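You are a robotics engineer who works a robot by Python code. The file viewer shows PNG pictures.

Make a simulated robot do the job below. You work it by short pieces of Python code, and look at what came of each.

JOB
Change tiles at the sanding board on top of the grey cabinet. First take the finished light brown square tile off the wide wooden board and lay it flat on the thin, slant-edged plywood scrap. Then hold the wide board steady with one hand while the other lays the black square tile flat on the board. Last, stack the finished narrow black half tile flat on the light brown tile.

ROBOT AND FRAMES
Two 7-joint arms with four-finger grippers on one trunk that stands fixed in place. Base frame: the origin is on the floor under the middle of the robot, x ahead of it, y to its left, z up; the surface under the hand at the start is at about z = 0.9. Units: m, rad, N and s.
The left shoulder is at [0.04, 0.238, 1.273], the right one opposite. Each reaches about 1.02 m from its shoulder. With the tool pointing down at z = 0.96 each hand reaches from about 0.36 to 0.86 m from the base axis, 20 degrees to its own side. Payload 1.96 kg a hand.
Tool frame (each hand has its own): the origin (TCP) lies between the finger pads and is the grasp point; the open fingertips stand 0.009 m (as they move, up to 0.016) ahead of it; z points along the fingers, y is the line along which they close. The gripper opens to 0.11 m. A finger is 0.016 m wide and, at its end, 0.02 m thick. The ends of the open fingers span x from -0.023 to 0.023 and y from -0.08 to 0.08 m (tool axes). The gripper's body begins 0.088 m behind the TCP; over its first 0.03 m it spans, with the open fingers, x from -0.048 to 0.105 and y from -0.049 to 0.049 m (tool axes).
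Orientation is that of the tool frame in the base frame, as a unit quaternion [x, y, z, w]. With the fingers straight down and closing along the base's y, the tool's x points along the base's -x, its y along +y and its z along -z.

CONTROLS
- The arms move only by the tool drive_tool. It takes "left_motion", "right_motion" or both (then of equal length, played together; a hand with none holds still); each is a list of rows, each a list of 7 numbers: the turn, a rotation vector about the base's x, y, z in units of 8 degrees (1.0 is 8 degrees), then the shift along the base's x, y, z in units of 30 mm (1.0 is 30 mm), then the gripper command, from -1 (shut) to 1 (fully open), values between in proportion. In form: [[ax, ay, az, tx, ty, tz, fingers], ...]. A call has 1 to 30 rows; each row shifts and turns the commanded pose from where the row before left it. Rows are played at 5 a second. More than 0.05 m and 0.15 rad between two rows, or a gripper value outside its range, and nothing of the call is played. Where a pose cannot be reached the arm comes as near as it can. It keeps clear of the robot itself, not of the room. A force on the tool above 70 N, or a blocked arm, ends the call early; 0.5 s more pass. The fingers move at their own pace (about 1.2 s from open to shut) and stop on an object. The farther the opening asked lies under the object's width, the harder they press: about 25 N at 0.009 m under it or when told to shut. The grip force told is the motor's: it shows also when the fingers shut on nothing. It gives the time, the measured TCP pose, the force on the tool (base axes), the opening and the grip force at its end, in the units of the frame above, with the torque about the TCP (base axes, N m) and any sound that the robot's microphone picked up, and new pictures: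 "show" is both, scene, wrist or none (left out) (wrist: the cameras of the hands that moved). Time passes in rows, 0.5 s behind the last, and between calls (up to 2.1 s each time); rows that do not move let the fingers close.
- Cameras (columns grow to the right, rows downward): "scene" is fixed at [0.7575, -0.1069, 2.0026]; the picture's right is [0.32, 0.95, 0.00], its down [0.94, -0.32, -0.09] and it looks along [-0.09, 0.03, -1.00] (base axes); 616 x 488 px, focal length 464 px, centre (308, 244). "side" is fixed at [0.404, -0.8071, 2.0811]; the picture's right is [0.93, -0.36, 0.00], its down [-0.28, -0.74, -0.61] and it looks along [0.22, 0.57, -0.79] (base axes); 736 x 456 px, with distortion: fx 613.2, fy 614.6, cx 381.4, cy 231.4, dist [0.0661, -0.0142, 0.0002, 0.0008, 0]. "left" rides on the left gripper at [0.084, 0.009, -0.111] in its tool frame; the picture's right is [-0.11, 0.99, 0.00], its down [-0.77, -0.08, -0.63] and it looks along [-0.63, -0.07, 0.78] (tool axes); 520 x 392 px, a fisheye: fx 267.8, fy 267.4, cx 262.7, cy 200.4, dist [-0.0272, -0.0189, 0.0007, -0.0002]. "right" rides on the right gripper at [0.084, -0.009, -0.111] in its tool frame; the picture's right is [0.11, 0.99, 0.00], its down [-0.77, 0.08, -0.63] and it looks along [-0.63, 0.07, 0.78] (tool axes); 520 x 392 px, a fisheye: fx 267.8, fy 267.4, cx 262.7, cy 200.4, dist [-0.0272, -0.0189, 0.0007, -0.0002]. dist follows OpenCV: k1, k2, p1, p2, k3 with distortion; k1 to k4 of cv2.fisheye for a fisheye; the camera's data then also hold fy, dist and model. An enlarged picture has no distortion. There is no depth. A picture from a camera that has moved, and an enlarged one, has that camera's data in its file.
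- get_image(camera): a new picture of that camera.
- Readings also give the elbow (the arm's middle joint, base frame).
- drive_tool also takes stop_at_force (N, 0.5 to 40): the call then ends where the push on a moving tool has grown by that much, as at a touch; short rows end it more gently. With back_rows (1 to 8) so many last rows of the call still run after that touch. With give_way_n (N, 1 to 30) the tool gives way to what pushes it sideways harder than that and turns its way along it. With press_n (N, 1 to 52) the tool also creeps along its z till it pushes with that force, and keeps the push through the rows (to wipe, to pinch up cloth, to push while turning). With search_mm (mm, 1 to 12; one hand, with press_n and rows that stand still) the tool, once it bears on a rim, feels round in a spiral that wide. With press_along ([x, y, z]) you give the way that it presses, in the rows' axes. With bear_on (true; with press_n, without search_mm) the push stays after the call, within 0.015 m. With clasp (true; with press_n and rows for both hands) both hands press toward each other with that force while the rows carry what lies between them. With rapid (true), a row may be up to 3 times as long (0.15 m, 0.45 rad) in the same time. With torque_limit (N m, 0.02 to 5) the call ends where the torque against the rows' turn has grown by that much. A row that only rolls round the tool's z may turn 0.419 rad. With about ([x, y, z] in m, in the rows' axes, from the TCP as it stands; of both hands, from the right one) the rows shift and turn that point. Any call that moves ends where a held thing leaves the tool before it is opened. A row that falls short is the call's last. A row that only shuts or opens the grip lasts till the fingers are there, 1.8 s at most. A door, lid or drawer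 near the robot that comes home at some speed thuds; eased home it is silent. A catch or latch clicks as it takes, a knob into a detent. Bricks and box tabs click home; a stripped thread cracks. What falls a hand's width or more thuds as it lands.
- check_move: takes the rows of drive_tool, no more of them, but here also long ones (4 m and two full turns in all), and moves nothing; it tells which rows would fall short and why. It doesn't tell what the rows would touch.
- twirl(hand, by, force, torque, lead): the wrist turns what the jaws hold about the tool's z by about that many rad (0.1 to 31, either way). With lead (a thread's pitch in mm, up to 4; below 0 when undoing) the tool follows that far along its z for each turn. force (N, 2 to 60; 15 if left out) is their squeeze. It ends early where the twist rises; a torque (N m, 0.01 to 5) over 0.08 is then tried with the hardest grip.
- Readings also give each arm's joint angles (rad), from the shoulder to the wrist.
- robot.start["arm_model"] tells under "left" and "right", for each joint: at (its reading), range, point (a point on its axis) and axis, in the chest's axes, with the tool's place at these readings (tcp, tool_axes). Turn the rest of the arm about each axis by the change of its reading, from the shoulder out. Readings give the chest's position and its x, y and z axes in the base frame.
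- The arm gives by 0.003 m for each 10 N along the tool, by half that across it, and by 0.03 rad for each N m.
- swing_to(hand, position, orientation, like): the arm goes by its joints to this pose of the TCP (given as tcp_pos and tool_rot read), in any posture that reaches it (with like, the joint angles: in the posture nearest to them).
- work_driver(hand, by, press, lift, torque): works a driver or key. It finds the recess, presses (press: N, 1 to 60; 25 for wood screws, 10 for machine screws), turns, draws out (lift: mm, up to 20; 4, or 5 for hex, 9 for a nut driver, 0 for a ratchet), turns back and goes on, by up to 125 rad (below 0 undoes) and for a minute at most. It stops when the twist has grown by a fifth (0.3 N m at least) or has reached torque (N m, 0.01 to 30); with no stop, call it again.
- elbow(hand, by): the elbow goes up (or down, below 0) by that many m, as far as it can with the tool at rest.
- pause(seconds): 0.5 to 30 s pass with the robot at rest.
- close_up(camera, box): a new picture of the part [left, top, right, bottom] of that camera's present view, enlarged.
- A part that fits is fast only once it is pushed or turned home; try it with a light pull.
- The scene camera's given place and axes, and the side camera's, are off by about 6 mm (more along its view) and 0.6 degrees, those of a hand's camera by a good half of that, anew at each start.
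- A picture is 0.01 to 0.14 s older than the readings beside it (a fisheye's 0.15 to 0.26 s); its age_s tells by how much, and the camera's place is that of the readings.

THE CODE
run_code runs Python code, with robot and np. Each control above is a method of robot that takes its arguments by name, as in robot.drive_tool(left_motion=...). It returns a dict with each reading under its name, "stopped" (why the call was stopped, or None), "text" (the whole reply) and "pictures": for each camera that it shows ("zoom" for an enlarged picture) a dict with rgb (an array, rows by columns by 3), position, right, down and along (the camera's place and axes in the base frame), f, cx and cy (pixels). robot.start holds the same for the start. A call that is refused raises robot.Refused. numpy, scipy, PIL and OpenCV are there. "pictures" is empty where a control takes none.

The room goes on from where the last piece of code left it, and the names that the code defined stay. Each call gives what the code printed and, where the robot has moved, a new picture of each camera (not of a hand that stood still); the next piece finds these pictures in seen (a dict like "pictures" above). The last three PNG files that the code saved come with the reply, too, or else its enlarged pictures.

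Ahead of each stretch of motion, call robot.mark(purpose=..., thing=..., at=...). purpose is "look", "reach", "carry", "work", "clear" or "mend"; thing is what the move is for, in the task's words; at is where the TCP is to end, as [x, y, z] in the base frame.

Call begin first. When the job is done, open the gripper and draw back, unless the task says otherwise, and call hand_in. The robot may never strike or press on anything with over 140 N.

Request:
begin()

```text
The code runs in /workdir/runs/start0.
clock: 0.0
left_tcp_pos: [0.4146, 0.1654, 1.2158]
left_tool_rot: [0.044, 0.999, -0.001, -0.001]
left_contact_force: [0.0, 0.2, -0.3]
left_torque: [-0.01, -0.02, -0.04]
left_gripper_width: 0.11
left_grasp_force: 0.1
left_joint angles: [1.719, 0.684, -1.216, 2.22, -2.063, 2.34, -2.487]
left_elbow: [0.398, 0.4942, 1.3368]
right_tcp_pos: [0.449, -0.2762, 1.1538]
right_tool_rot: [0.046, 0.999, 0.0, 0.0]
right_contact_force: [-0.6, 0.0, 0.1]
right_torque: [-0.02, 0.02, -0.01]
right_gripper_width: 0.1099
right_grasp_force: 0.0
right_joint angles: [1.826, 0.979, -1.566, 2.197, -2.012, 2.046, -2.508]
right_elbow: [0.3048, -0.5877, 1.3445]
chest position: [-0.0004, -0.0003, 1.2728]
chest axes: [[1.0, 0.0, 0.0], [0.0, 1.0, 0.0], [0.0, 0.0, 1.0]]
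at 0 s; pictures: scene, right, left, side
```

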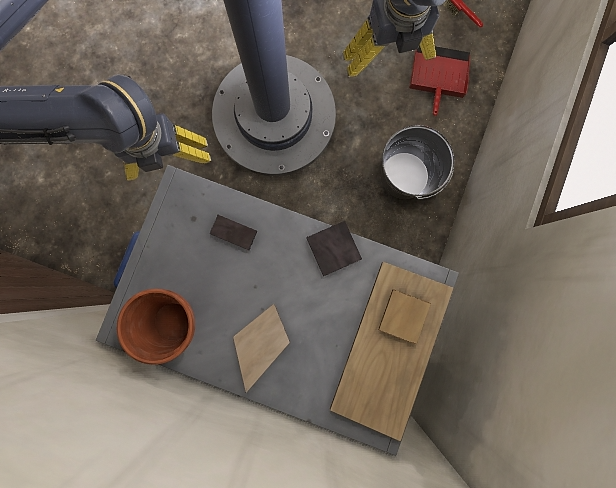

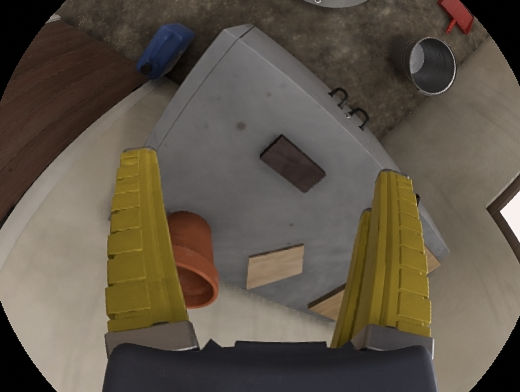

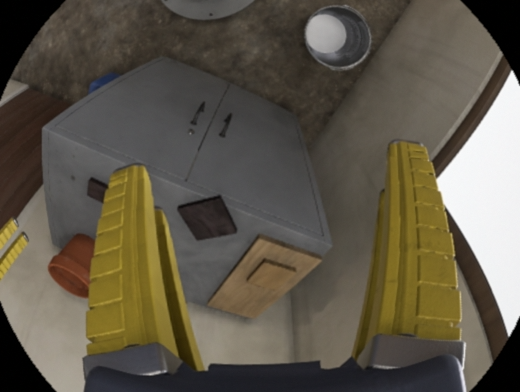

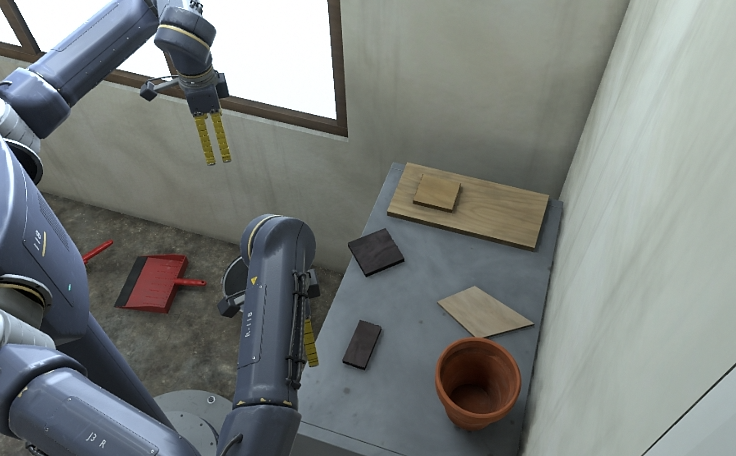

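```python
import numpy as np, cv2
from PIL import Image
print(robot.start.keys())
for k,v in robot.start['pictures'].items():
    print(k,{a:(b if a!='rgb' else b.shape) for a,b in v.items()})
print(robot.start['arm_model'])
z1=robot.close_up(camera='scene',box=[290,200,470,350])
z2=robot.close_up(camera='scene',box=[180,190,380,410])
z3=robot.close_up(camera='side',box=[330,140,570,300])
print(z1['text']); print({a:(b if a!='rgb' else b.shape) for a,b in z1['pictures']['zoom'].items()})
```

```text
dict_keys(['stopped', 'text', 'clock', 'left_tcp_pos', 'left_tool_rot', 'left_contact_force', 'left_torque', 'left_gripper_width', 'left_grasp_force', 'left_joint angles', 'left_elbow', 'right_tcp_pos', 'right_tool_rot', 'right_contact_force', 'right_torque', 'right_gripper_width', 'right_grasp_force', 'right_joint angles', 'right_elbow', 'chest position', 'chest axes', 'pictures', 'arm_model'])
scene {'position': array([ 0.7575, -0.1069,  2.0026]), 'right': array([0.3214, 0.947 , 0.    ]), 'down': array([ 0.9431, -0.3201, -0.0898]), 'along': array([-0.0851,  0.0289, -0.996 ]), 'f': 463.8, 'cx': 308.0, 'cy': 244.0, 'age_s': 0.033, 'rgb': (488, 616, 3)}
right {'position': array([ 0.3658, -0.2784,  1.2666]), 'right': array([-1.550e-02,  9.999e-01,  8.000e-04]), 'down': array([0.7763, 0.0115, 0.6303]), 'along': array([ 0.6302,  0.0104, -0.7764]), 'f': 267.8, 'cx': 262.7, 'cy': 200.4, 'fy': 267.4, 'dist': array([-0.0272, -0.0189,  0.0007, -0.0002]), 'model': 'fisheye', 'age_s': 0.185, 'rgb': (392, 520, 3)}
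left {'position': array([0.3326, 0.1823, 1.3256]), 'right': array([ 0.1931,  0.9812, -0.002 ]), 'down': array([ 0.7633, -0.149 ,  0.6287]), 'along': array([ 0.6165, -0.1229, -0.7777]), 'f': 267.8, 'cx': 262.7, 'cy': 200.4, 'fy': 267.4, 'dist': array([-0.0272, -0.0189,  0.0007, -0.0002]), 'model': 'fisheye', 'age_s': 0.223, 'rgb': (392, 520, 3)}
side {'position': array([ 0.404 , -0.8071,  2.0811]), 'right': array([ 0.9338, -0.3578,  0.    ]), 'down': array([-0.2825, -0.7371, -0.6139]), 'along': array([ 0.2197,  0.5733, -0.7894]), 'f': 613.2, 'cx': 381.4, 'cy': 231.4, 'fy': 614.6, 'dist': array([ 0.0661, -0.0142,  0.0002,  0.0008,  0.    ]), 'model': 'radial', 'age_s': 0.047, 'rgb': (456, 736, 3)}
{'left': {'at': [1.71897, 0.68434, -1.21702, 2.22058, -2.06315, 2.33961, -2.48657], 'range': [[-1.15192, 2.96706], [-0.40143, 2.56563], [-2.56563, 2.56563], [0.03491, 2.51327], [-2.86234, 2.86234], [-2.86234, 2.86234], [-3.00197, 3.00197]], 'point': [[0.04, 0.1611, 0.0], [0.04, 0.2383, 0.0], [0.1417, 0.3222, 0.0152], [0.3968, 0.494, 0.0649], [0.4236, 0.3905, 0.1065], [0.4149, 0.1659, 0.1703], [0.4148, 0.1658, 0.1153]], 'axis': [[0.0, -1.0, 0.0], [-0.1476, 0.0, 0.989], [-0.7664, -0.6321, -0.1144], [0.3551, -0.2684, -0.8955], [0.0374, 0.9612, -0.2733], [0.5862, 0.6391, 0.4979], [0.0016, 0.0021, 1.0]], 'slides': [False, False, False, False, False, False, False], 'tcp': [0.4145, 0.1655, -0.0575], 'tool_axes': [[-0.9962, 0.0873, 0.0014], [0.0873, 0.9962, -0.0022], [-0.0016, -0.0021, -1.0]]}, 'right': {'at': [1.82631, 0.9793, -1.56469, 2.19702, -2.01271, 2.04483, -2.50751], 'range': [[-1.15192, 2.96706], [-0.40143, 2.56563], [-2.56563, 2.56563], [0.03491, 2.51327], [-2.86234, 2.86234], [-2.86234, 2.86234], [-3.00197, 3.00197]], 'point': [[0.04, -0.1611, 0.0], [0.04, -0.2383, 0.0], [0.1116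, -0.3485, 0.0187], [0.3052, -0.5872, 0.0695], [0.3719, -0.4955, 0.0876], [0.4498, -0.2764, 0.1091], [0.4498, -0.2764, 0.0541]], 'axis': [[0.0, -1.0, 0.0], [0.2527, 0.0, -0.9675], [0.5395, -0.8301, 0.1409], [-0.2576, -0.0034, 0.9663], [0.3334, 0.9383, 0.0921], [-0.4477, 0.7413, -0.5001], [-0.0001, 0.0001, -1.0]], 'slides': [False, False, False, False, False, False, False], 'tcp': [0.4498, -0.2764, -0.1188], 'tool_axes': [[-0.9959, 0.0906, 0.0001], [0.0906, 0.9959, 0.0001], [-0.0001, 0.0001, -1.0]]}}
3.25 times; it has an f, cx and cy of its own
{'position': array([ 0.7575, -0.1069,  2.0026]), 'right': array([0.3214, 0.947 , 0.    ]), 'down': array([ 0.9431, -0.3201, -0.0898]), 'along': array([-0.0851,  0.0289, -0.996 ]), 'f': 1508.8, 'cx': 73.8, 'cy': 143.1, 'age_s': 0.033, 'rgb': (488, 616, 3)}
at 0 s; pictures: 002_zoom.png, 003_zoom.png, 004_zoom.png
```

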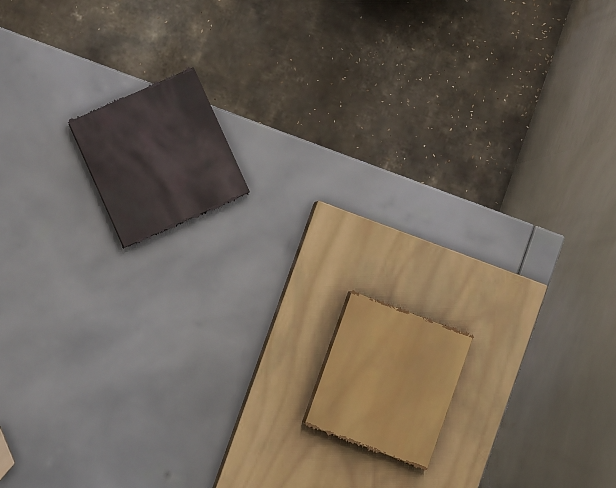

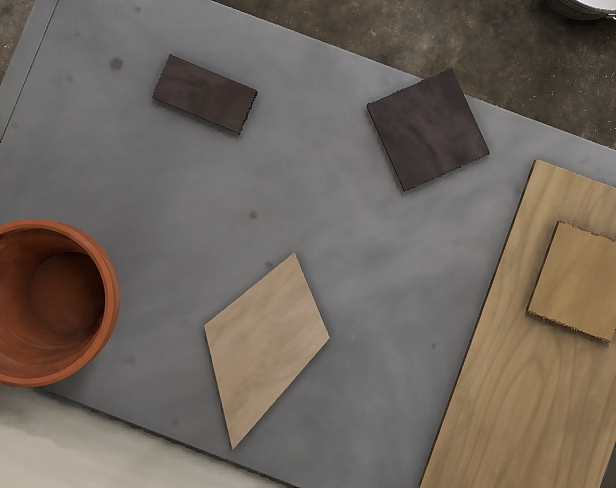

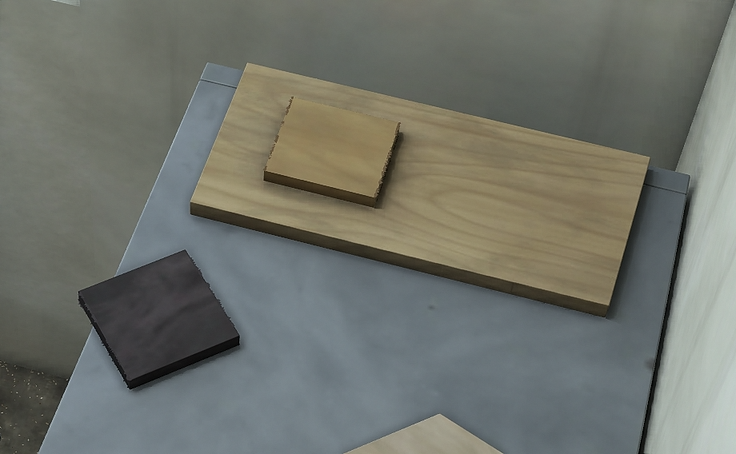

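```python
Z={}
def zoom(name,cam,box):
    r=robot.close_up(camera=cam,box=box); Z[name]=r['pictures']['zoom']; return Z[name]
def save(name,img): Image.fromarray(np.ascontiguousarray(img)).save(name+'.png')
zoom('sc_brown','scene',[355,275,458,357])
zoom('sc_black','scene',[283,208,386,290])
zoom('sc_half','scene',[182,192,285,274])
```

```text
at 0 s; pictures: 005_zoom.png, 006_zoom.png, 007_zoom.png
```

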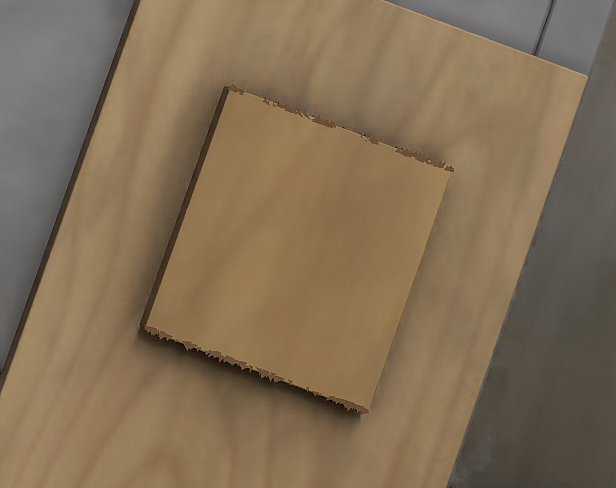

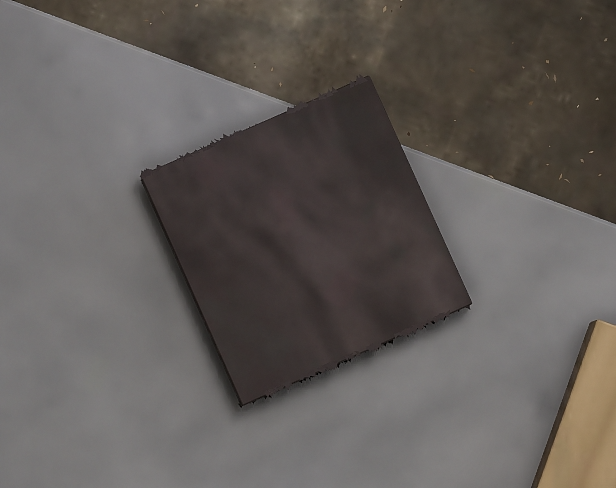

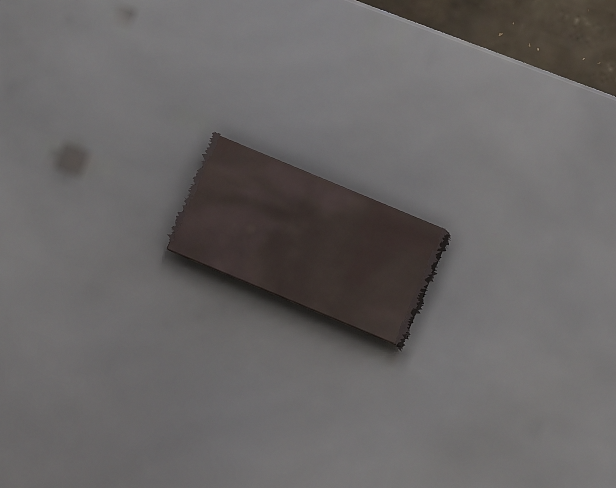

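```python
zoom('si_brown','side',[376,155,499,231])
zoom('si_black','side',[315,214,438,290])
zoom('si_half','side',[301,306,424,382])
```

```text
at 0 s; pictures: 008_zoom.png, 009_zoom.png, 010_zoom.png
```

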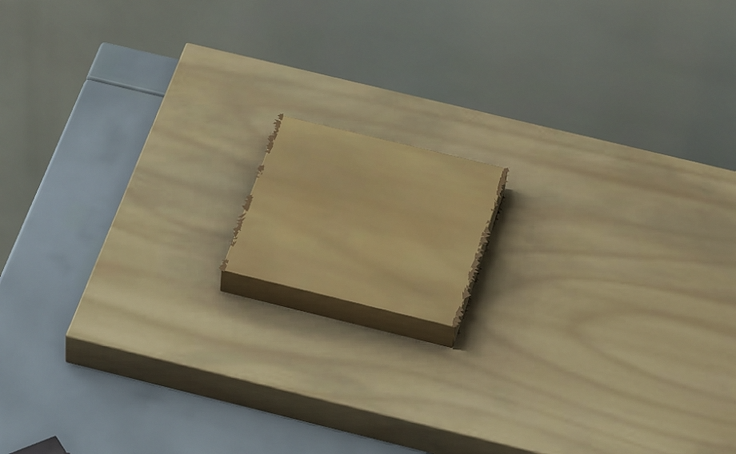

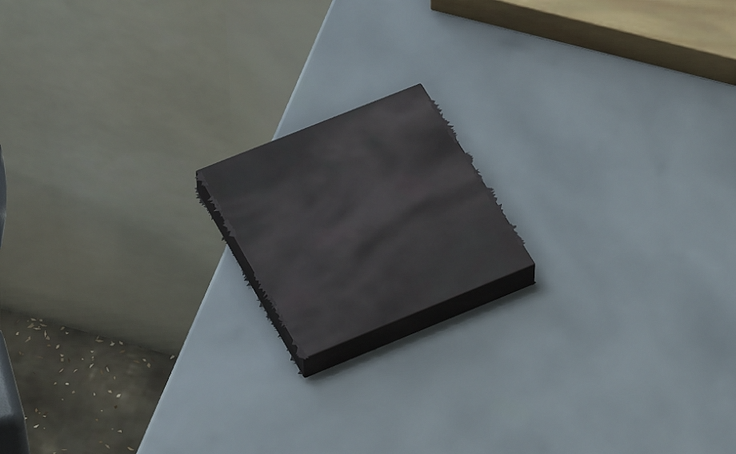

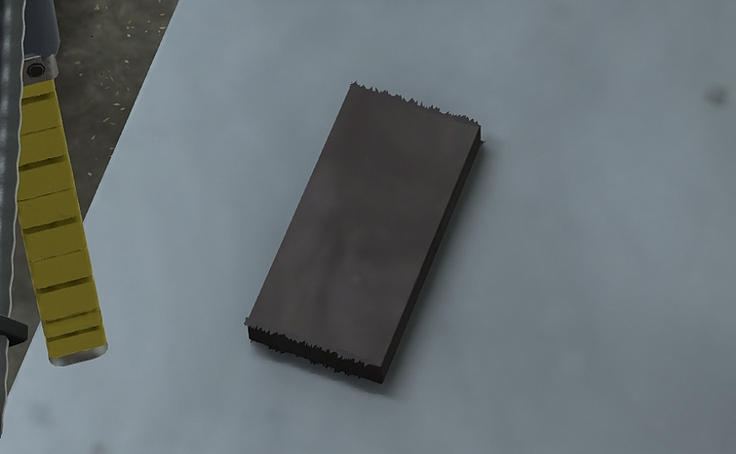

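```python
zoom('sc_scrap','scene',[198,297,326,399])
zoom('si_scrap','side',[424,273,547,349])
zoom('sc_board','scene',[270,250,520,460])
```

```text
at 0 s; pictures: 011_zoom.png, 012_zoom.png, 013_zoom.png
```

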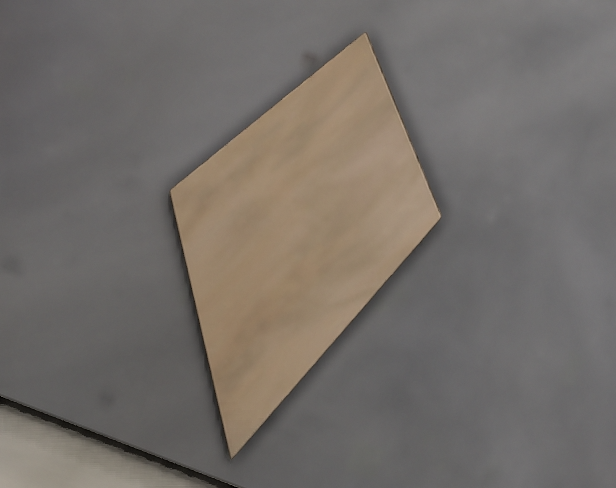

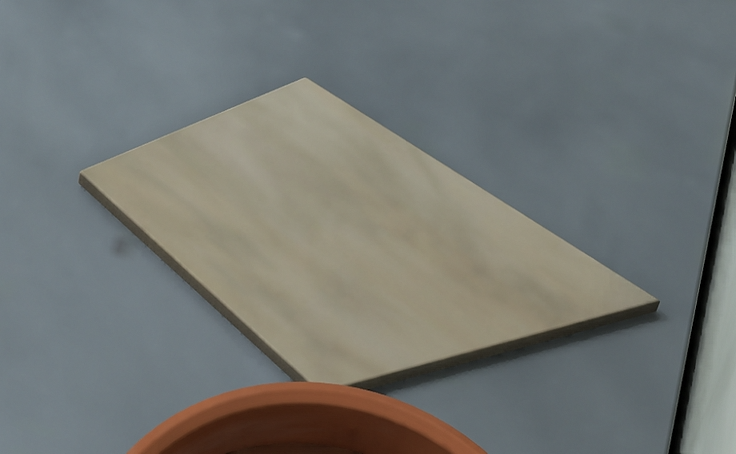

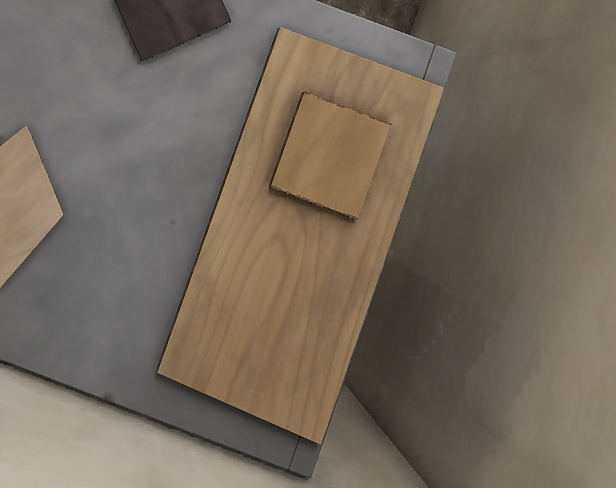

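```python
np.set_printoptions(precision=4,suppress=True,linewidth=150)
Z['si_wide']=z3['pictures']['zoom']; Z['sc_wide']=z2['pictures']['zoom']; Z['sc_1']=z1['pictures']['zoom']
def ray(c,px):
    u,v=px
    if c.get('model')=='fisheye':
        K=np.array([[c['f'],0,c['cx']],[0,c['fy'],c['cy']],[0,0,1.]])
        x,y=cv2.fisheye.undistortPoints(np.array([[[u,v]]],float),K,np.array(c['dist'],float))[0,0]
    elif c.get('model')=='radial':
        K=np.array([[c['f'],0,c['cx']],[0,c['fy'],c['cy']],[0,0,1.]])
        x,y=cv2.undistortPoints(np.array([[[u,v]]],float),K,np.array(c['dist'],float))[0,0]
    else:
        x=(u-c['cx'])/c['f']; y=(v-c['cy'])/c.get('fy',c['f'])
    d=np.array(c['along'])+x*np.array(c['right'])+y*np.array(c['down'])
    return np.array(c['position']),d/np.linalg.norm(d)
def onz(c,px,z):
    o,d=ray(c,px); return o+d*(z-o[2])/d[2]
def tri(*obs):
    A=np.zeros((3,3));b=np.zeros(3);rs=[]
    for c,px in obs:
        o,d=ray(c,px);M=np.eye(3)-np.outer(d,d);A+=M;b+=M@o;rs.append((o,M))
    p=np.linalg.solve(A,b)
    return p,[float(np.linalg.norm(M@(p-o))) for o,M in rs]
def proj(c,P):
    P=np.atleast_2d(P)-np.array(c['position'])
    Q=np.stack([P@np.array(c['right']),P@np.array(c['down']),P@np.array(c['along'])],1)
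    K=np.array([[c['f'],0,c['cx']],[0,c.get('fy',c['f']),c['cy']],[0,0,1.]])
    if c.get('model')=='fisheye':
        return cv2.fisheye.projectPoints(Q[None],np.zeros(3),np.zeros(3),K,np.array(c['dist'],float))[0][0]
    d=np.array(c['dist'],float) if c.get('model')=='radial' else np.zeros(5)
    return cv2.projectPoints(Q,np.zeros(3),np.zeros(3),K,d)[0][:,0]
obs={
 'brown':[('sc_brown',(230,89),'si_brown',(223,270)),('sc_brown',(451,169),'si_brown',(282,116)),('sc_brown',(367,409),'si_brown',(506,170)),('sc_brown',(147,326),'si_brown',(455,325))],
 'black':[('sc_black',(144,174),'si_black',(303,359)),('sc_black',(368,77),'si_black',(197,172)),('sc_black',(472,303),'si_black',(421,84)),('sc_black',(243,403),'si_black',(534,264))],
 'half':[('sc_half',(217,132),'si_half',(248,323)),('sc_half',(448,232),'si_half',(352,86)),('sc_half',(400,346),'si_half',(480,124)),('sc_half',(169,247),'si_half',(382,366))],
 'scrap':[('sc_scrap',(366,33),'si_scrap',(80,172)),('sc_scrap',(441,215),'si_scrap',(305,78)),('sc_scrap',(231,458),'si_scrap',(660,301))],
 'board':[('sc_board',(281,28),'si_wide',(191,202)),('sc_board',(443,87),'si_wide',(247,63)),('sc_board',(320,444),'si_wide',(650,157)),('sc_board',(159,373),'si_wide',(608,305))],
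 'cab':[('sc_1',(563,236),'si_brown',(101,42))],
}
T={}
for k,l in obs.items():
    print(k);P=[]
    for a,pa,b,pb in l:
        p,e=tri((Z[a],pa),(Z[b],pb));P.append(p);print('  ',p,np.round(e,4))
    P=np.array(P);T[k]=P
    print('  mean',P.mean(0),'sides',[round(float(np.linalg.norm(P[i]-P[(i+1)%len(P)])),4) for i in range(len(P))],
       'ang',[round(float(np.degrees(np.arctan2(*(P[(i+1)%len(P)]-P[i])[[1,0]]))),1) for i in range(len(P))])
def thick(c,P,pb):
    best=min(np.arange(0,0.04,0.0002),key=lambda t:np.linalg.norm(proj(c,P-[0,0,t])[0]-proj(c,P)[0]-pb))
    return best
print('thick brown',thick(Z['si_brown'],T['brown'][0],np.array([-2,21])),thick(Z['si_brown'],T['brown'][3],np.array([-1,22])))
print('thick board',thick(Z['si_brown'],T['board'][0],np.array([0,26])))
print('thick black',thick(Z['si_black'],T['black'][3],np.array([1,20])),thick(Z['si_black'],T['black'][0],np.array([2,18])))
print('thick half',thick(Z['si_half'],T['half'][3],np.array([0,18])))
print('thick scrap',thick(Z['si_scrap'],T['scrap'][2],np.array([-3,11])))
```

```text
brown
   [0.8262 0.0733 0.9527] [0.0021 0.0021]
   [0.8813 0.1417 0.9543] [0.0018 0.0018]
   [0.9554 0.081  0.9541] [0.0013 0.0013]
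   [0.9004 0.0133 0.9534] [0.0011 0.0011]
  mean [0.8908 0.0773 0.9537] sides [0.0879, 0.0957, 0.0872, 0.0954] ang [51.1, -39.3, -129.1, 141.1]
black
   [ 0.6489 -0.0724  0.9295] [0.0013 0.0013]
   [0.6405 0.0232 0.9316] [0.0021 0.0021]
   [0.7375 0.032  0.9329] [0.0017 0.0017]
   [ 0.7459 -0.0649  0.9327] [0.0013 0.0013]
  mean [ 0.6932 -0.0205  0.9317] sides [0.096, 0.0974, 0.0973, 0.0974] ang [95.0, 5.2, -85.0, -175.6]
half
   [ 0.5317 -0.252   0.9289] [0.0003 0.0003]
   [ 0.5973 -0.1779  0.9278] [0.0014 0.0014]
   [ 0.6341 -0.2095  0.9297] [0.0014 0.0014]
   [ 0.569  -0.2835  0.9293] [0.0003 0.0003]
  mean [ 0.583  -0.2307  0.9289] sides [0.0989, 0.0485, 0.0985, 0.0488] ang [48.5, -40.6, -131.3, 139.8]
scrap
   [ 0.7707 -0.1937  0.9261] [0.001 0.001]
   [ 0.8645 -0.187   0.9277] [0.0005 0.0005]
   [ 0.94   -0.317   0.9283] [0.0003 0.0003]
  mean [ 0.8584 -0.2326  0.9274] sides [0.094, 0.1503, 0.2095] ang [4.0, -59.8, 143.9]
board
   [0.7598 0.0757 0.9367] [0.002 0.002]
   [0.8651 0.2059 0.9418] [0.0022 0.0022]
   [ 1.1453 -0.0235  0.9436] [0.0008 0.0008]
   [ 1.0353 -0.1471  0.9382] [0.0011 0.0011]
  mean [0.9514 0.0278 0.9401] sides [0.1675, 0.3621, 0.1655, 0.3543] ang [51.0, -39.3, -131.7, 141.0]
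cab
   [0.8382 0.2347 0.9249] [0.0027 0.0027]
  mean [0.8382 0.2347 0.9249] sides [0.0] ang [0.0]
thick brown 0.0132 0.013600000000000001
thick board 0.0166
thick black 0.0132 0.0122
thick half 0.014
thick scrap 0.0076
at 0 s; pictures: none, as the robot has not moved
```

```python
zoom('r_half','right',[245,127,341,199])
zoom('r_scrap','right',[230,228,340,312])
zoom('l_black','left',[160,182,256,254])
```

```text
at 0 s; pictures: 014_zoom.png, 015_zoom.png, 016_zoom.png
```

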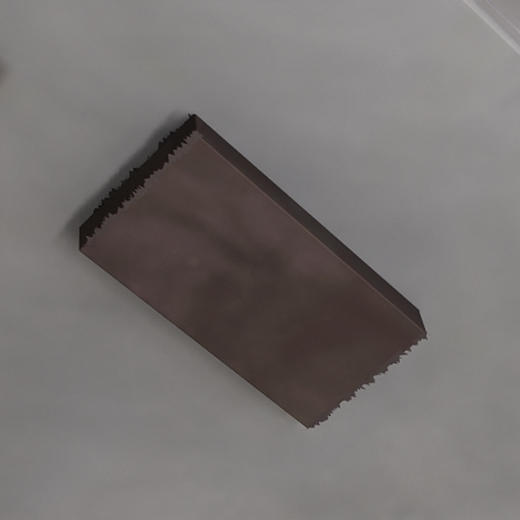

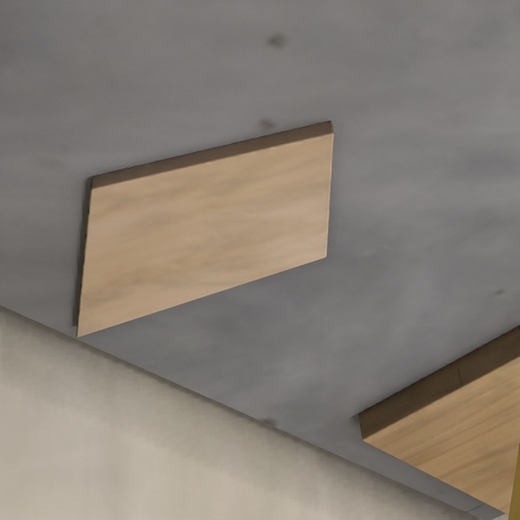

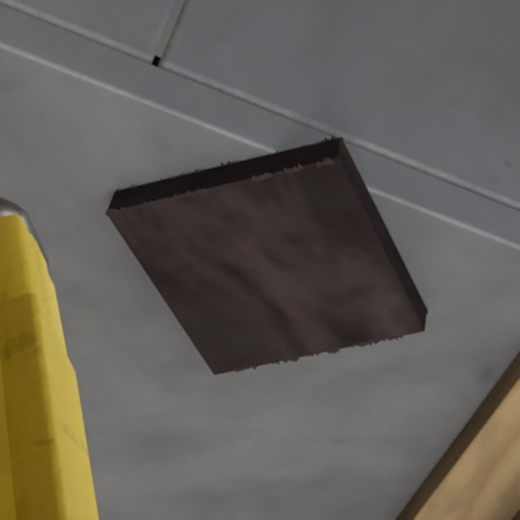

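```python
zoom('l_board','left',[200,228,332,326])
zoom('sc_rhand','scene',[110,105,230,200])
zoom('si_lhand','side',[110,50,310,175])
```

```text
at 0 s; pictures: 017_zoom.png, 018_zoom.png, 019_zoom.png
```

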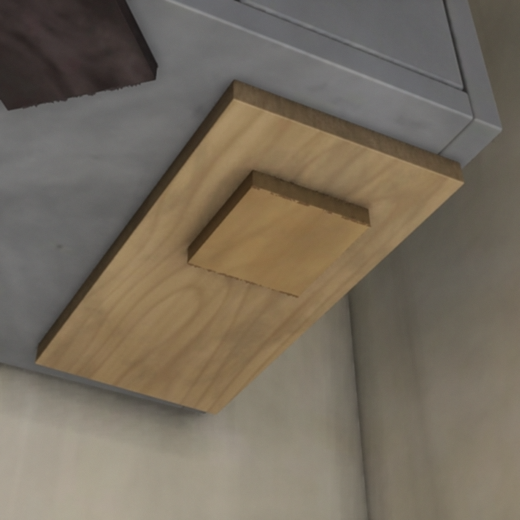

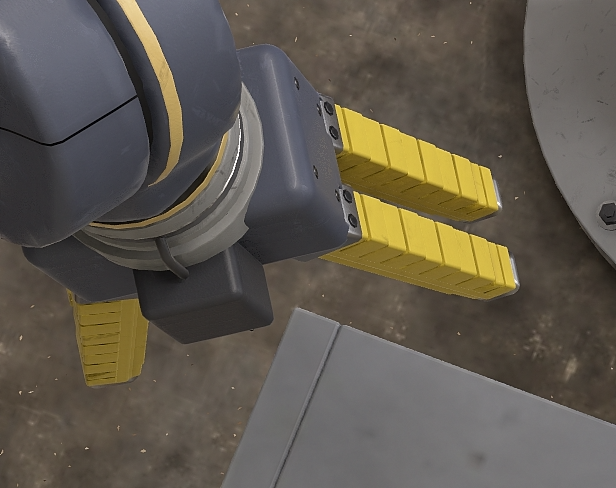

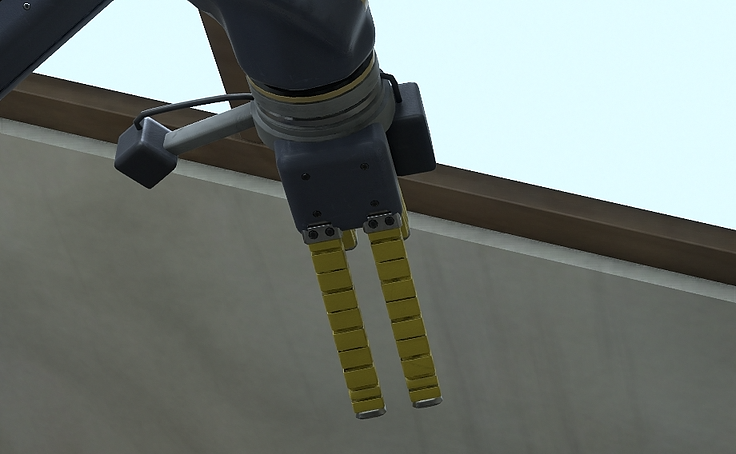

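```python
from scipy.optimize import least_squares
from scipy.spatial.transform import Rotation as Rot
O=[]
for k,l in obs.items():
    for i,(a,pa,b,pb) in enumerate(l):
        O+= [(k,i,a,pa),(k,i,b,pb)]
O+=[('half',0,'r_half',(199,134)),('half',1,'r_half',(427,336)),('half',2,'r_half',(310,429)),('half',3,'r_half',(80,250)),
    ('scrap',0,'r_scrap',(334,132)),('scrap',1,'r_scrap',(327,256)),('scrap',2,'r_scrap',(77,337)),('scrap',3,'r_scrap',(92,188)),('scrap',3,'sc_scrap',(171,191)),
    ('board',3,'r_scrap',(364,440)),
    ('black',0,'l_black',(106,212)),('black',1,'l_black',(338,157)),('black',2,'l_black',(424,330)),('black',3,'l_black',(214,374)),
    ('board',0,'l_board',(234,98)),('board',1,'l_board',(464,182)),('board',2,'l_board',(214,415)),('board',3,'l_board',(36,363)),
    ('brown',0,'l_board',(252,185)),('brown',1,'l_board',(370,226)),('brown',2,'l_board',(298,296)),('brown',3,'l_board',(188,262)),('cab',0,'l_board',(502,129))]
def camof(n): return {'sc':0,'si':1,'r':2,'l':3}[n.split('_')[0]]
def corr(c,e):
    B=np.stack([c['right'],c['down'],c['along']],1).astype(float)
    B2=B@Rot.from_rotvec(e[3:]).as_matrix()
    d=dict(c); d['position']=np.array(c['position'])+B@e[:3]; d['right'],d['down'],d['along']=B2.T
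    return d
def BA(O,zpri={},verbose=True):
    keys=sorted({(k,i) for k,i,_,_ in O}); groups=sorted({k for k,_ in keys})
    x0=[0]*24
    init={ki:onz(Z[[o for o in O if o[:2]==ki][0][2]],[o for o in O if o[:2]==ki][0][3],0.93) for ki in keys}
    for ki in keys: x0+=list(init[ki][:2])
    x0+=[0.93]*len(groups)
    def un(x):
        E=x[:24].reshape(4,6); z=dict(zip(groups,x[24+2*len(keys):]))
        P={ki:np.r_[x[24+2*j:26+2*j],z[ki[0]]] for j,ki in enumerate(keys)}
        return E,P,z
    def res(x):
        E,P,z=un(x);r=[]
        for k,i,n,px in O:
            r+=list((proj(corr(Z[n],E[camof(n)]),P[(k,i)])[0]-px)/1.3)
        for j in range(4):
            s=1 if j<2 else 0.55
            r+=list(E[j,:3]/(np.array([0.004,0.004,0.007])*s))+list(E[j,3:]/(np.radians(0.4)*s))
        for k,(v,s) in zpri.items(): r.append((z[k]-v)/s)
        return np.array(r)
    s=least_squares(res,np.array(x0,float),loss='soft_l1',x_scale=0.01)
    E,P,z=un(s.x)
    C=np.linalg.inv(s.jac.T@s.jac); sd=np.sqrt(np.diag(C))
    G={g:np.array([P[ki] for ki in keys if ki[0]==g]) for g in groups}
    if verbose:
        print('rms',np.sqrt(np.mean(res(s.x)[:2*len(O)]**2))*1.3,'sd xy',sd[24:24+2*len(keys)].mean(),'sd z',sd[-len(groups):])
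        print(np.c_[E[:,:3],np.degrees(E[:,3:])])
        for g,Pp in G.items():
            print(g,Pp.mean(0),'sides',[round(float(np.linalg.norm(Pp[i]-Pp[(i+1)%len(Pp)])),4) for i in range(len(Pp))],
            'ang',[round(float(np.degrees(np.arctan2(*(Pp[(i+1)%len(Pp)]-Pp[i])[[1,0]]))),1) for i in range(len(Pp))]); print(Pp)
    return E,G
E,G=BA(O)
sc=corr(robot.start['pictures']['scene'],E[0]); si=corr(robot.start['pictures']['side'],E[1])
zt=G['cab'][0,2]
print('cab corners',[onz(sc,p,zt) for p in [(168,165),(459,272),(397,455),(96,340)]])
print('pot rim',tri((sc,(156,326)),(si,(478,377))))
print('base centre',onz(sc,(273,116),0.02))
```

```text
rms 0.586231320373405 sd xy 0.0031812179503763966 sd z [0.0044 0.0046 0.0045 0.0049 0.0045 0.0044]
[[ 0.0002  0.0007 -0.0042  0.1325  0.4914 -0.3271]
 [-0.     -0.002   0.0003 -0.1941 -0.0213  0.0973]
 [ 0.0003 -0.0023 -0.0033  0.0017  0.0085  0.0239]
 [-0.0005  0.0011  0.0086  0.1445  0.0414 -0.0473]]
black [ 0.6947 -0.0095  0.9123] sides [0.0989, 0.0993, 0.0993, 0.0994] ang [95.1, 5.4, -84.9, -174.8]
[[ 0.6496 -0.0634  0.9123]
 [ 0.6409  0.0351  0.9123]
 [ 0.7398  0.0445  0.9123]
 [ 0.7487 -0.0544  0.9123]]
board [0.9594 0.0421 0.9158] sides [0.1743, 0.3717, 0.172, 0.3617] ang [51.3, -39.2, -132.0, 141.2]
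[[ 0.7623  0.0893  0.9158]
 [ 0.8713  0.2253  0.9158]
 [ 1.1595 -0.0093  0.9158]
 [ 1.0444 -0.1371  0.9158]]
brown [0.897  0.0924 0.9302] sides [0.0909, 0.098, 0.0899, 0.0975] ang [51.3, -39.3, -129.0, 141.3]
[[0.8306 0.0876 0.9302]
 [0.8875 0.1585 0.9302]
 [0.9633 0.0966 0.9302]
 [0.9068 0.0267 0.9302]]
cab [0.8433 0.2549 0.8987] sides [0.0] ang [0.0]
[[0.8433 0.2549 0.8987]]
half [ 0.5832 -0.2242  0.9125] sides [0.1002, 0.049, 0.1001, 0.0496] ang [48.6, -40.6, -131.1, 139.4]
[[ 0.5313 -0.2457  0.9125]
 [ 0.5976 -0.1706  0.9125]
 [ 0.6348 -0.2025  0.9125]
 [ 0.569  -0.278   0.9125]]
scrap [ 0.852  -0.2436  0.9065] sides [0.0963, 0.1532, 0.1311, 0.1219] ang [4.3, -59.6, 175.3, 110.6]
[[ 0.7739 -0.1857  0.9065]
 [ 0.8699 -0.1784  0.9065]
 [ 0.9474 -0.3106  0.9065]
 [ 0.8167 -0.2998  0.9065]]
cab corners [array([ 0.374 , -0.3268,  0.8987]), array([0.8425, 0.2566, 0.8987]), array([ 1.1928, -0.025 ,  0.8987]), array([ 0.7218, -0.6082,  0.8987])]
pot rim (array([ 0.7383, -0.4228,  1.0318]), [0.0002413245730473997, 0.00024132457304739324])
base centre [0.0032 0.0014 0.02  ]
at 0 s; pictures: none, as the robot has not moved
```

```python
zoom('r_f1','right',[40,130,260,360])
zoom('r_f2','right',[280,150,500,370])
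zoom('sc_lhand','scene',[325,0,455,100])
```

```text
at 0 s; pictures: 020_zoom.png, 021_zoom.png, 022_zoom.png
```

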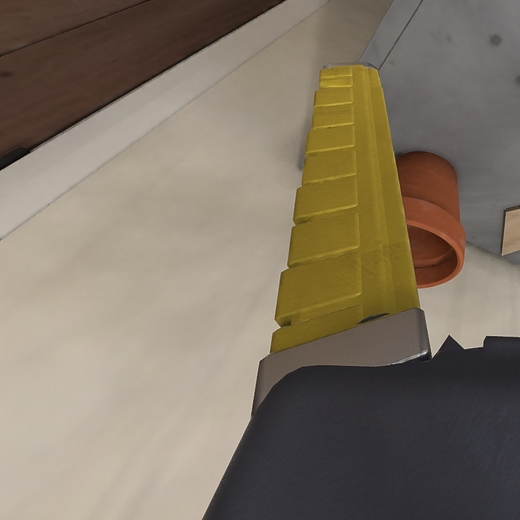

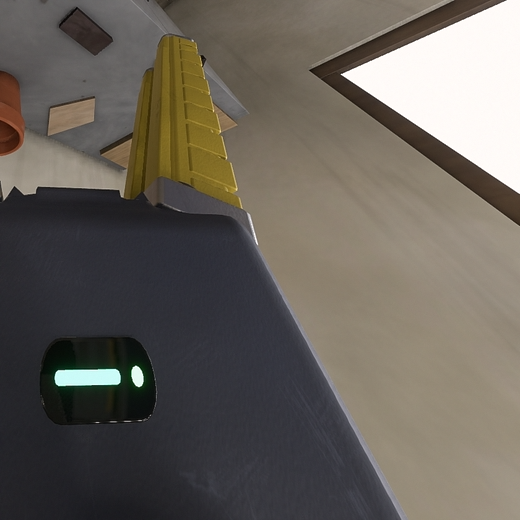

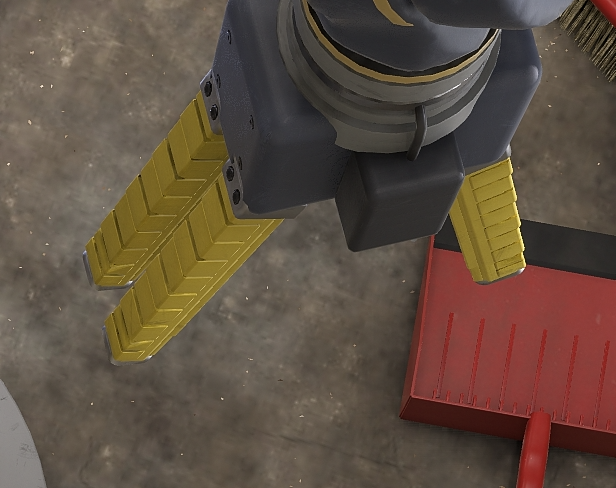

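```python
S=robot.start
def pose(r,h): return np.array(r[h+'_tcp_pos'],float),Rot.from_quat(r[h+'_tool_rot'])
p,R=pose(S,'right')
def toolpt(c,px,x,p,R):
    o,d=ray(c,px);o=R.inv().apply(o-p);d=R.inv().apply(d);return o+d*(x-o[0])/d[0]
for n,pts in {'r_f1':[(378,69),(321,69),(386,110),(398,170),(420,308),(272,353),(430,358)],'r_f2':[(160,40),(195,41),(160,100),(159,177),(242,205)]}.items():
    for px in pts: print(n,px,toolpt(corr(Z[n],E[2]),px,0.023,p,R))
def Rtool(yaw,tilt,flip=True):
    # fingers lean toward heading yaw by tilt; flip: camera on the far/top side
    u=np.array([np.cos(np.radians(yaw)),np.sin(np.radians(yaw)),0]);t=np.radians(tilt);k=np.array([0,0,1.])
    z=np.sin(t)*u-np.cos(t)*k;x=np.cos(t)*u+np.sin(t)*k
    if not flip:x=-x
    return Rot.from_matrix(np.stack([x,np.cross(z,x),z],1))
CH=np.array(S['chest position'])
def fk(h,q,allp=False):
    m=S['arm_model'][h];Rm=np.eye(3);t=np.zeros(3);pts=[]
    for i in range(7):
        a=np.array(m['axis'][i]);a=a/np.linalg.norm(a);pt=np.array(m['point'][i])
        pts.append(Rm@pt+t+CH)
        Ri=Rot.from_rotvec(a*(q[i]-m['at'][i])).as_matrix()
        t=t+Rm@(pt-Ri@pt);Rm=Rm@Ri
    P=Rm@np.array(m['tcp'])+t+CH;Rr=Rot.from_matrix(Rm@np.array(m['tool_axes']).T)
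    return (P,Rr,np.array(pts)) if allp else (P,Rr)
for q4 in [0.035,0.2,0.3,0.4,0.5,0.6,0.7,0.8,1.0]:
    q=np.array(S['left_joint angles']);q[3]=q4;pts=fk('left',q,True)[2];print(q4,np.linalg.norm(pts[5]-pts[1]))
SH={'left':np.array([0.04,0.238,1.273]),'right':np.array([0.04,-0.238,1.273])}
def wd(h,p,R): return np.linalg.norm(np.array(p)-0.228*R.as_matrix()[:,2]-SH[h])
def row(p0,R0,p1,R1,g): return [*(np.degrees((R1*R0.inv()).as_rotvec())/8),*((np.array(p1)-p0)/0.03),g]
p0,R0=pose(S,'left')
for th in [40,45,50,55]:
    pa=np.array([0.885,0.102,0.942]);Ra=Rtool(-39,th)
    pb=np.array([0.833,-0.232,0.933]);Rb=Rtool(-35,th)
    r=robot.check_move(left_motion=[row(p0,R0,pa,Ra,1),row(pa,Ra,pb,Rb,1)])
    print(th,wd('left',pa,Ra),wd('left',pb,Rb),r['text'])
print(r.keys())
```

```text
r_f1 (378, 69) [ 0.023  -0.0558 -0.0031]
r_f1 (321, 69) [ 0.023  -0.0741 -0.0068]
r_f1 (386, 110) [ 0.023  -0.0455 -0.0276]
r_f1 (398, 170) [ 0.023  -0.0348 -0.0526]
r_f1 (420, 308) [ 0.023  -0.0216 -0.0861]
r_f1 (272, 353) [ 0.023  -0.0426 -0.094 ]
r_f1 (430, 358) [ 0.023  -0.0182 -0.0938]
r_f2 (160, 40) [ 0.023   0.0561 -0.0076]
r_f2 (195, 41) [ 0.023   0.0792 -0.0049]
r_f2 (160, 100) [ 0.023   0.0382 -0.0553]
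r_f2 (159, 177) [ 0.023   0.0263 -0.0862]
r_f2 (242, 205) [ 0.023   0.0482 -0.0927]
0.035 0.7870392004044773
0.2 0.7887401841446062
0.3 0.7871999922009332
0.4 0.7837232548240876
0.5 0.7783190777271247
0.6 0.7710016295301301
0.7 0.7617901249034624
0.8 0.7507088032669895
1.0 0.7230586450912789
40 0.7489145279291799 0.7931878305649878 left hand would fall short: row 2 (row 2: the arm would meet the robot's body; short by 0.013 m and 0.0 rad; no clear posture reaches the last pose from here)
45 0.740268986543036 0.7818732879823473 every row is in reach
50 0.733319275527883 0.7723954311215241 every row is in reach
55 0.7281674757242624 0.7648958347846204 every row is in reach
dict_keys(['stopped', 'text', 'every row is in reach', 'pictures'])
at 0 s; pictures: scene, side
```

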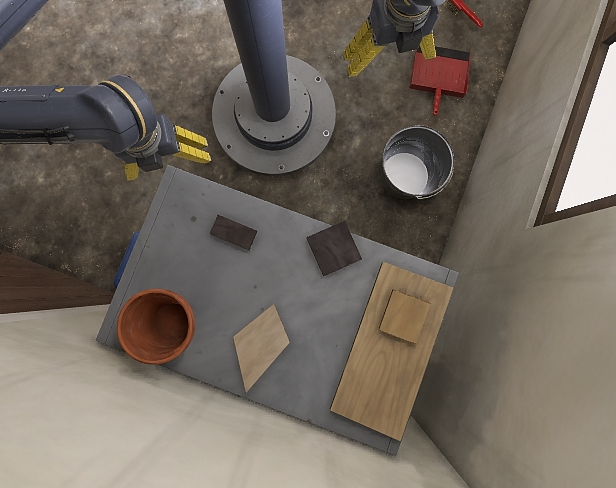

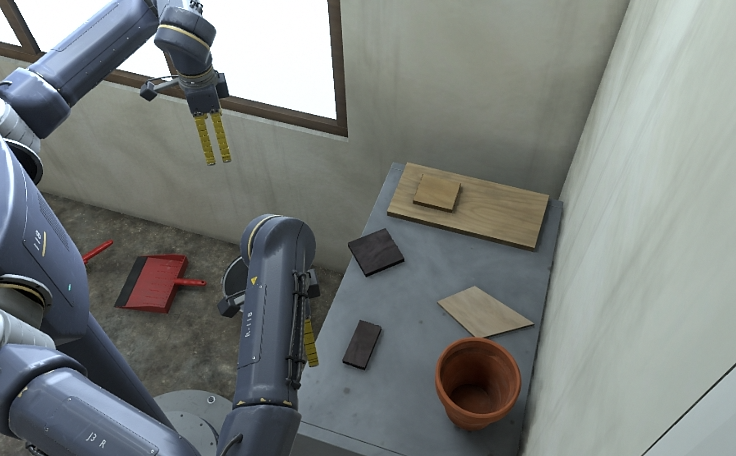

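```python
def U(a): return np.array([np.cos(np.radians(a)),np.sin(np.radians(a)),0])
K=np.array([0,0,1.])
def rect(c,a,l,w):
    u=U(a)[:2];v=U(a+90)[:2];c=np.array(c[:2]);return np.array([c+su*u*l/2+sv*v*w/2 for su,sv in [(-1,-1),(-1,1),(1,1),(1,-1)]])
def overlap(A,B): return cv2.intersectConvexConvex((A*1000).astype('f'),(B*1000).astype('f'))[0]/cv2.contourArea((A*1000).astype('f'))
m=cv2.moments((G['scrap'][:,:2]*1000).astype('f'));print('centroid',m['m10']/m['m00'],m['m01']/m['m00'])
for c in [(0.838,-0.236),(0.842,-0.240),(0.846,-0.243),(0.85,-0.245)]:
    print(c,[(a,round(overlap(rect(c,a,0.098,0.09),G['scrap'][:,:2]),3),round(float(wd('left',np.r_[c,0.934]-0.006*U(a),Rtool(a,50))),3)) for a in (-30,-39,-45,-50,-60)])
print('left wall',[ (onz(sc,p,0)-G['board'][0])@U(51) for p in [(441,262),(531,0)]])
from scipy.interpolate import BSpline
def ease(n,a=0.25):
    t=(np.arange(n)+0.5)/n;v=np.minimum(1,np.minimum(t,1-t)/a);v=np.sin(v*np.pi/2);return np.r_[0,np.cumsum(v)/v.sum()]
def curve(P):
    P=np.array(P,float);k=min(2,len(P)-1);n=len(P)
    t=np.r_[[0]*k,np.linspace(0,1,n-k+1),[1]*k];C=BSpline(t,P,k)(np.linspace(0,1,400))
    s=np.r_[0,np.cumsum(np.linalg.norm(np.diff(C,axis=0),axis=1))]
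    if s[-1]<1e-9: return (lambda f:P[0]),0
    return (lambda f:np.array([np.interp(f*s[-1],s,C[:,i]) for i in range(3)])),s[-1]
def plan(P,Rf,g,n):
    f,L=curve(P);s=ease(n)
    ps=[f(x) for x in s];Rs=[Rf(x) for x in s]
    rows=[[float(v) for v in row(ps[i],Rs[i],ps[i+1],Rs[i+1],g(s[i+1]) if callable(g) else g)] for i in range(n)]
    a=np.array(rows);print('len %.3f max step %.3f m %.3f rad'%(L,np.linalg.norm(a[:,3:6],axis=1).max()*0.03,np.radians(np.linalg.norm(a[:,:3],axis=1).max()*8)))
    return rows
def slerp(R0,R1,a=0,b=1):
    w=(R1*R0.inv()).as_rotvec();return lambda s:Rot.from_rotvec(w*np.clip((s-a)/(b-a),0,1))*R0
def rep(r,hs=('left','right')):
    print('stopped:',r['stopped'],'t',r['clock'])
    for h in hs: print(h,np.array(r[h+'_tcp_pos']),'F',r[h+'_contact_force'],'T',r[h+'_torque'],'w',r[h+'_gripper_width'],'g',r[h+'_grasp_force'],'q',r[h+'_joint angles'],'el',r[h+'_elbow'])
p0,R0=pose(S,'left')
Rg=Rtool(-39,50); cb=G['brown'].mean(0)
pre=np.r_[cb[:2],0.985]-0.022*U(-39)
rows=plan([p0,[0.72,0.17,1.13],pre],slerp(R0,Rg),1,24)
print(robot.check_move(left_motion=rows)['text'])
```

```text
centroid 854.4803724597464 -246.0110879052622
(0.838, -0.236) [(-30, 0.918, 0.772), (-39, 0.925, 0.774), (-45, 0.931, 0.779), (-50, 0.937, 0.784), (-60, 0.953, 0.799)]
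(0.842, -0.24) [(-30, 0.936, 0.777), (-39, 0.944, 0.779), (-45, 0.951, 0.784), (-50, 0.956, 0.789), (-60, 0.974, 0.804)]
(0.846, -0.243) [(-30, 0.946, 0.782), (-39, 0.954, 0.784), (-45, 0.962, 0.789), (-50, 0.969, 0.794), (-60, 0.985, 0.809)]
(0.85, -0.245) [(-30, 0.949, 0.786), (-39, 0.958, 0.789), (-45, 0.968, 0.793), (-50, 0.977, 0.798), (-60, 0.99, 0.813)]
left wall [np.float64(0.36501730093686424), np.float64(0.3605926324067455)]
len 0.529 max step 0.027 m 0.132 rad
every row is in reach
at 0 s; pictures: scene, side
```

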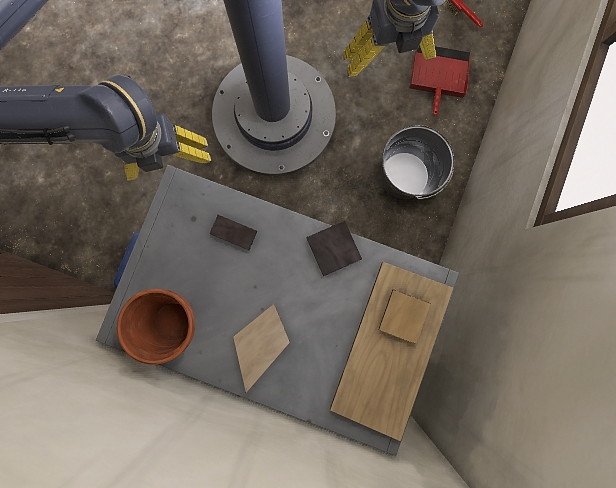

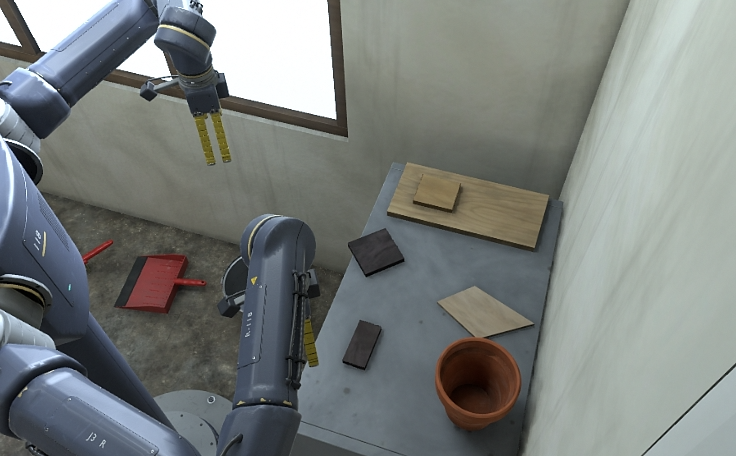

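```python
gp=np.r_[cb[:2],0.943]-0.006*U(-39)
robot.mark(purpose='reach',thing='light brown square tile',at=gp.tolist())
r=robot.drive_tool(left_motion=rows);rep(r)
CMD={'left':(pre,Rg),'right':pose(S,'right')}
print(pre,np.degrees((pose(r,'left')[1]*Rg.inv()).as_rotvec()))
```

```text
stopped: None t 5.2
left [0.8805 0.1068 0.9836] F [-0.5, 0.0, 0.2] T [0.01, 0.01, 0.01] w 0.11 g 0.1 q [1.014, 0.236, -0.621, 1.023, -2.536, 1.178, -0.661] el [0.4221, 0.3227, 1.067]
right [ 0.449  -0.2762  1.1538] F [-0.5, 0.0, 0.4] T [0.01, 0.0, 0.01] w 0.1099 g 0.1 q [1.826, 0.979, -1.566, 2.197, -2.012, 2.046, -2.508] el [0.3048, -0.5877, 1.3445]
[0.8799 0.1062 0.985 ] [0.3058 0.1296 0.3261]
at 5 s; pictures: scene, left, side
```

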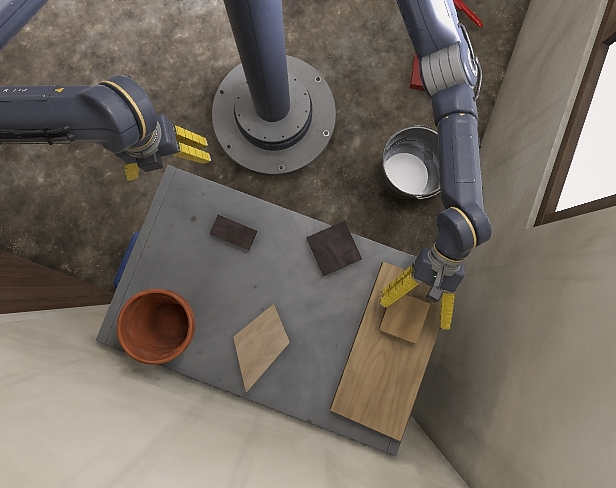

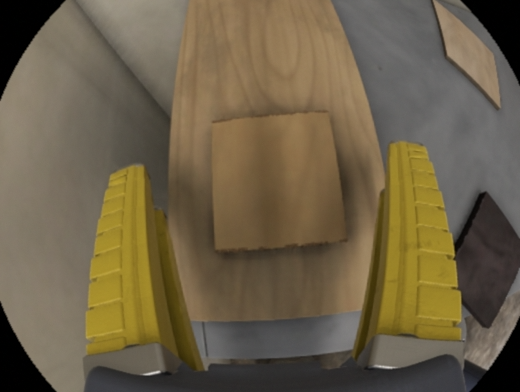

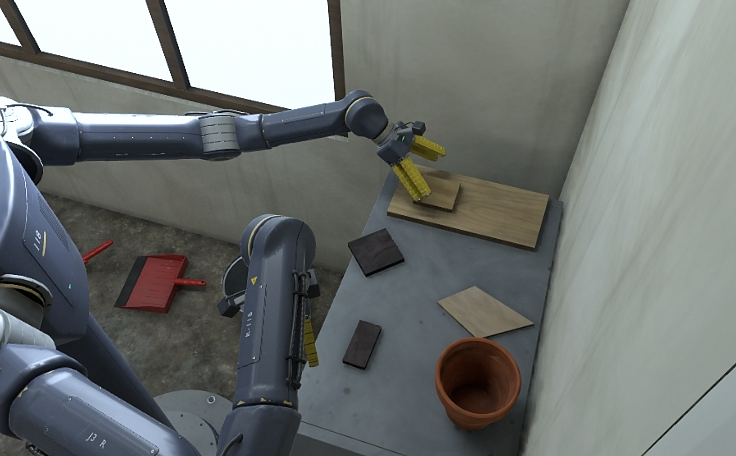

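```python
r_pre=r
zoom('l_brown2','left',[195,98,361,264])
zoom('l_scrap2','left',[405,0,520,115])
zoom('l_black2','left',[420,180,520,335])
for n,g in [('l_brown2','brown'),('l_scrap2','scrap'),('l_black2','black')]: print(n,proj(corr(Z[n],E[3]),G[g]))
```

```text
l_brown2 [[435.8865 445.9633]
 [ 47.3135 474.3923]
 [ 39.6244  93.6831]
 [386.4556  58.1103]]
l_scrap2 [[309.3115 467.7753]
 [182.9973 397.1783]
 [207.6583 247.0602]
 [351.7688 335.8919]]
l_black2 [[421.5572 107.2378]
 [346.7232 216.6755]
 [218.5687 114.5227]
 [291.9137  20.0568]]
at 5 s; pictures: 032_zoom.png, 033_zoom.png, 034_zoom.png
```

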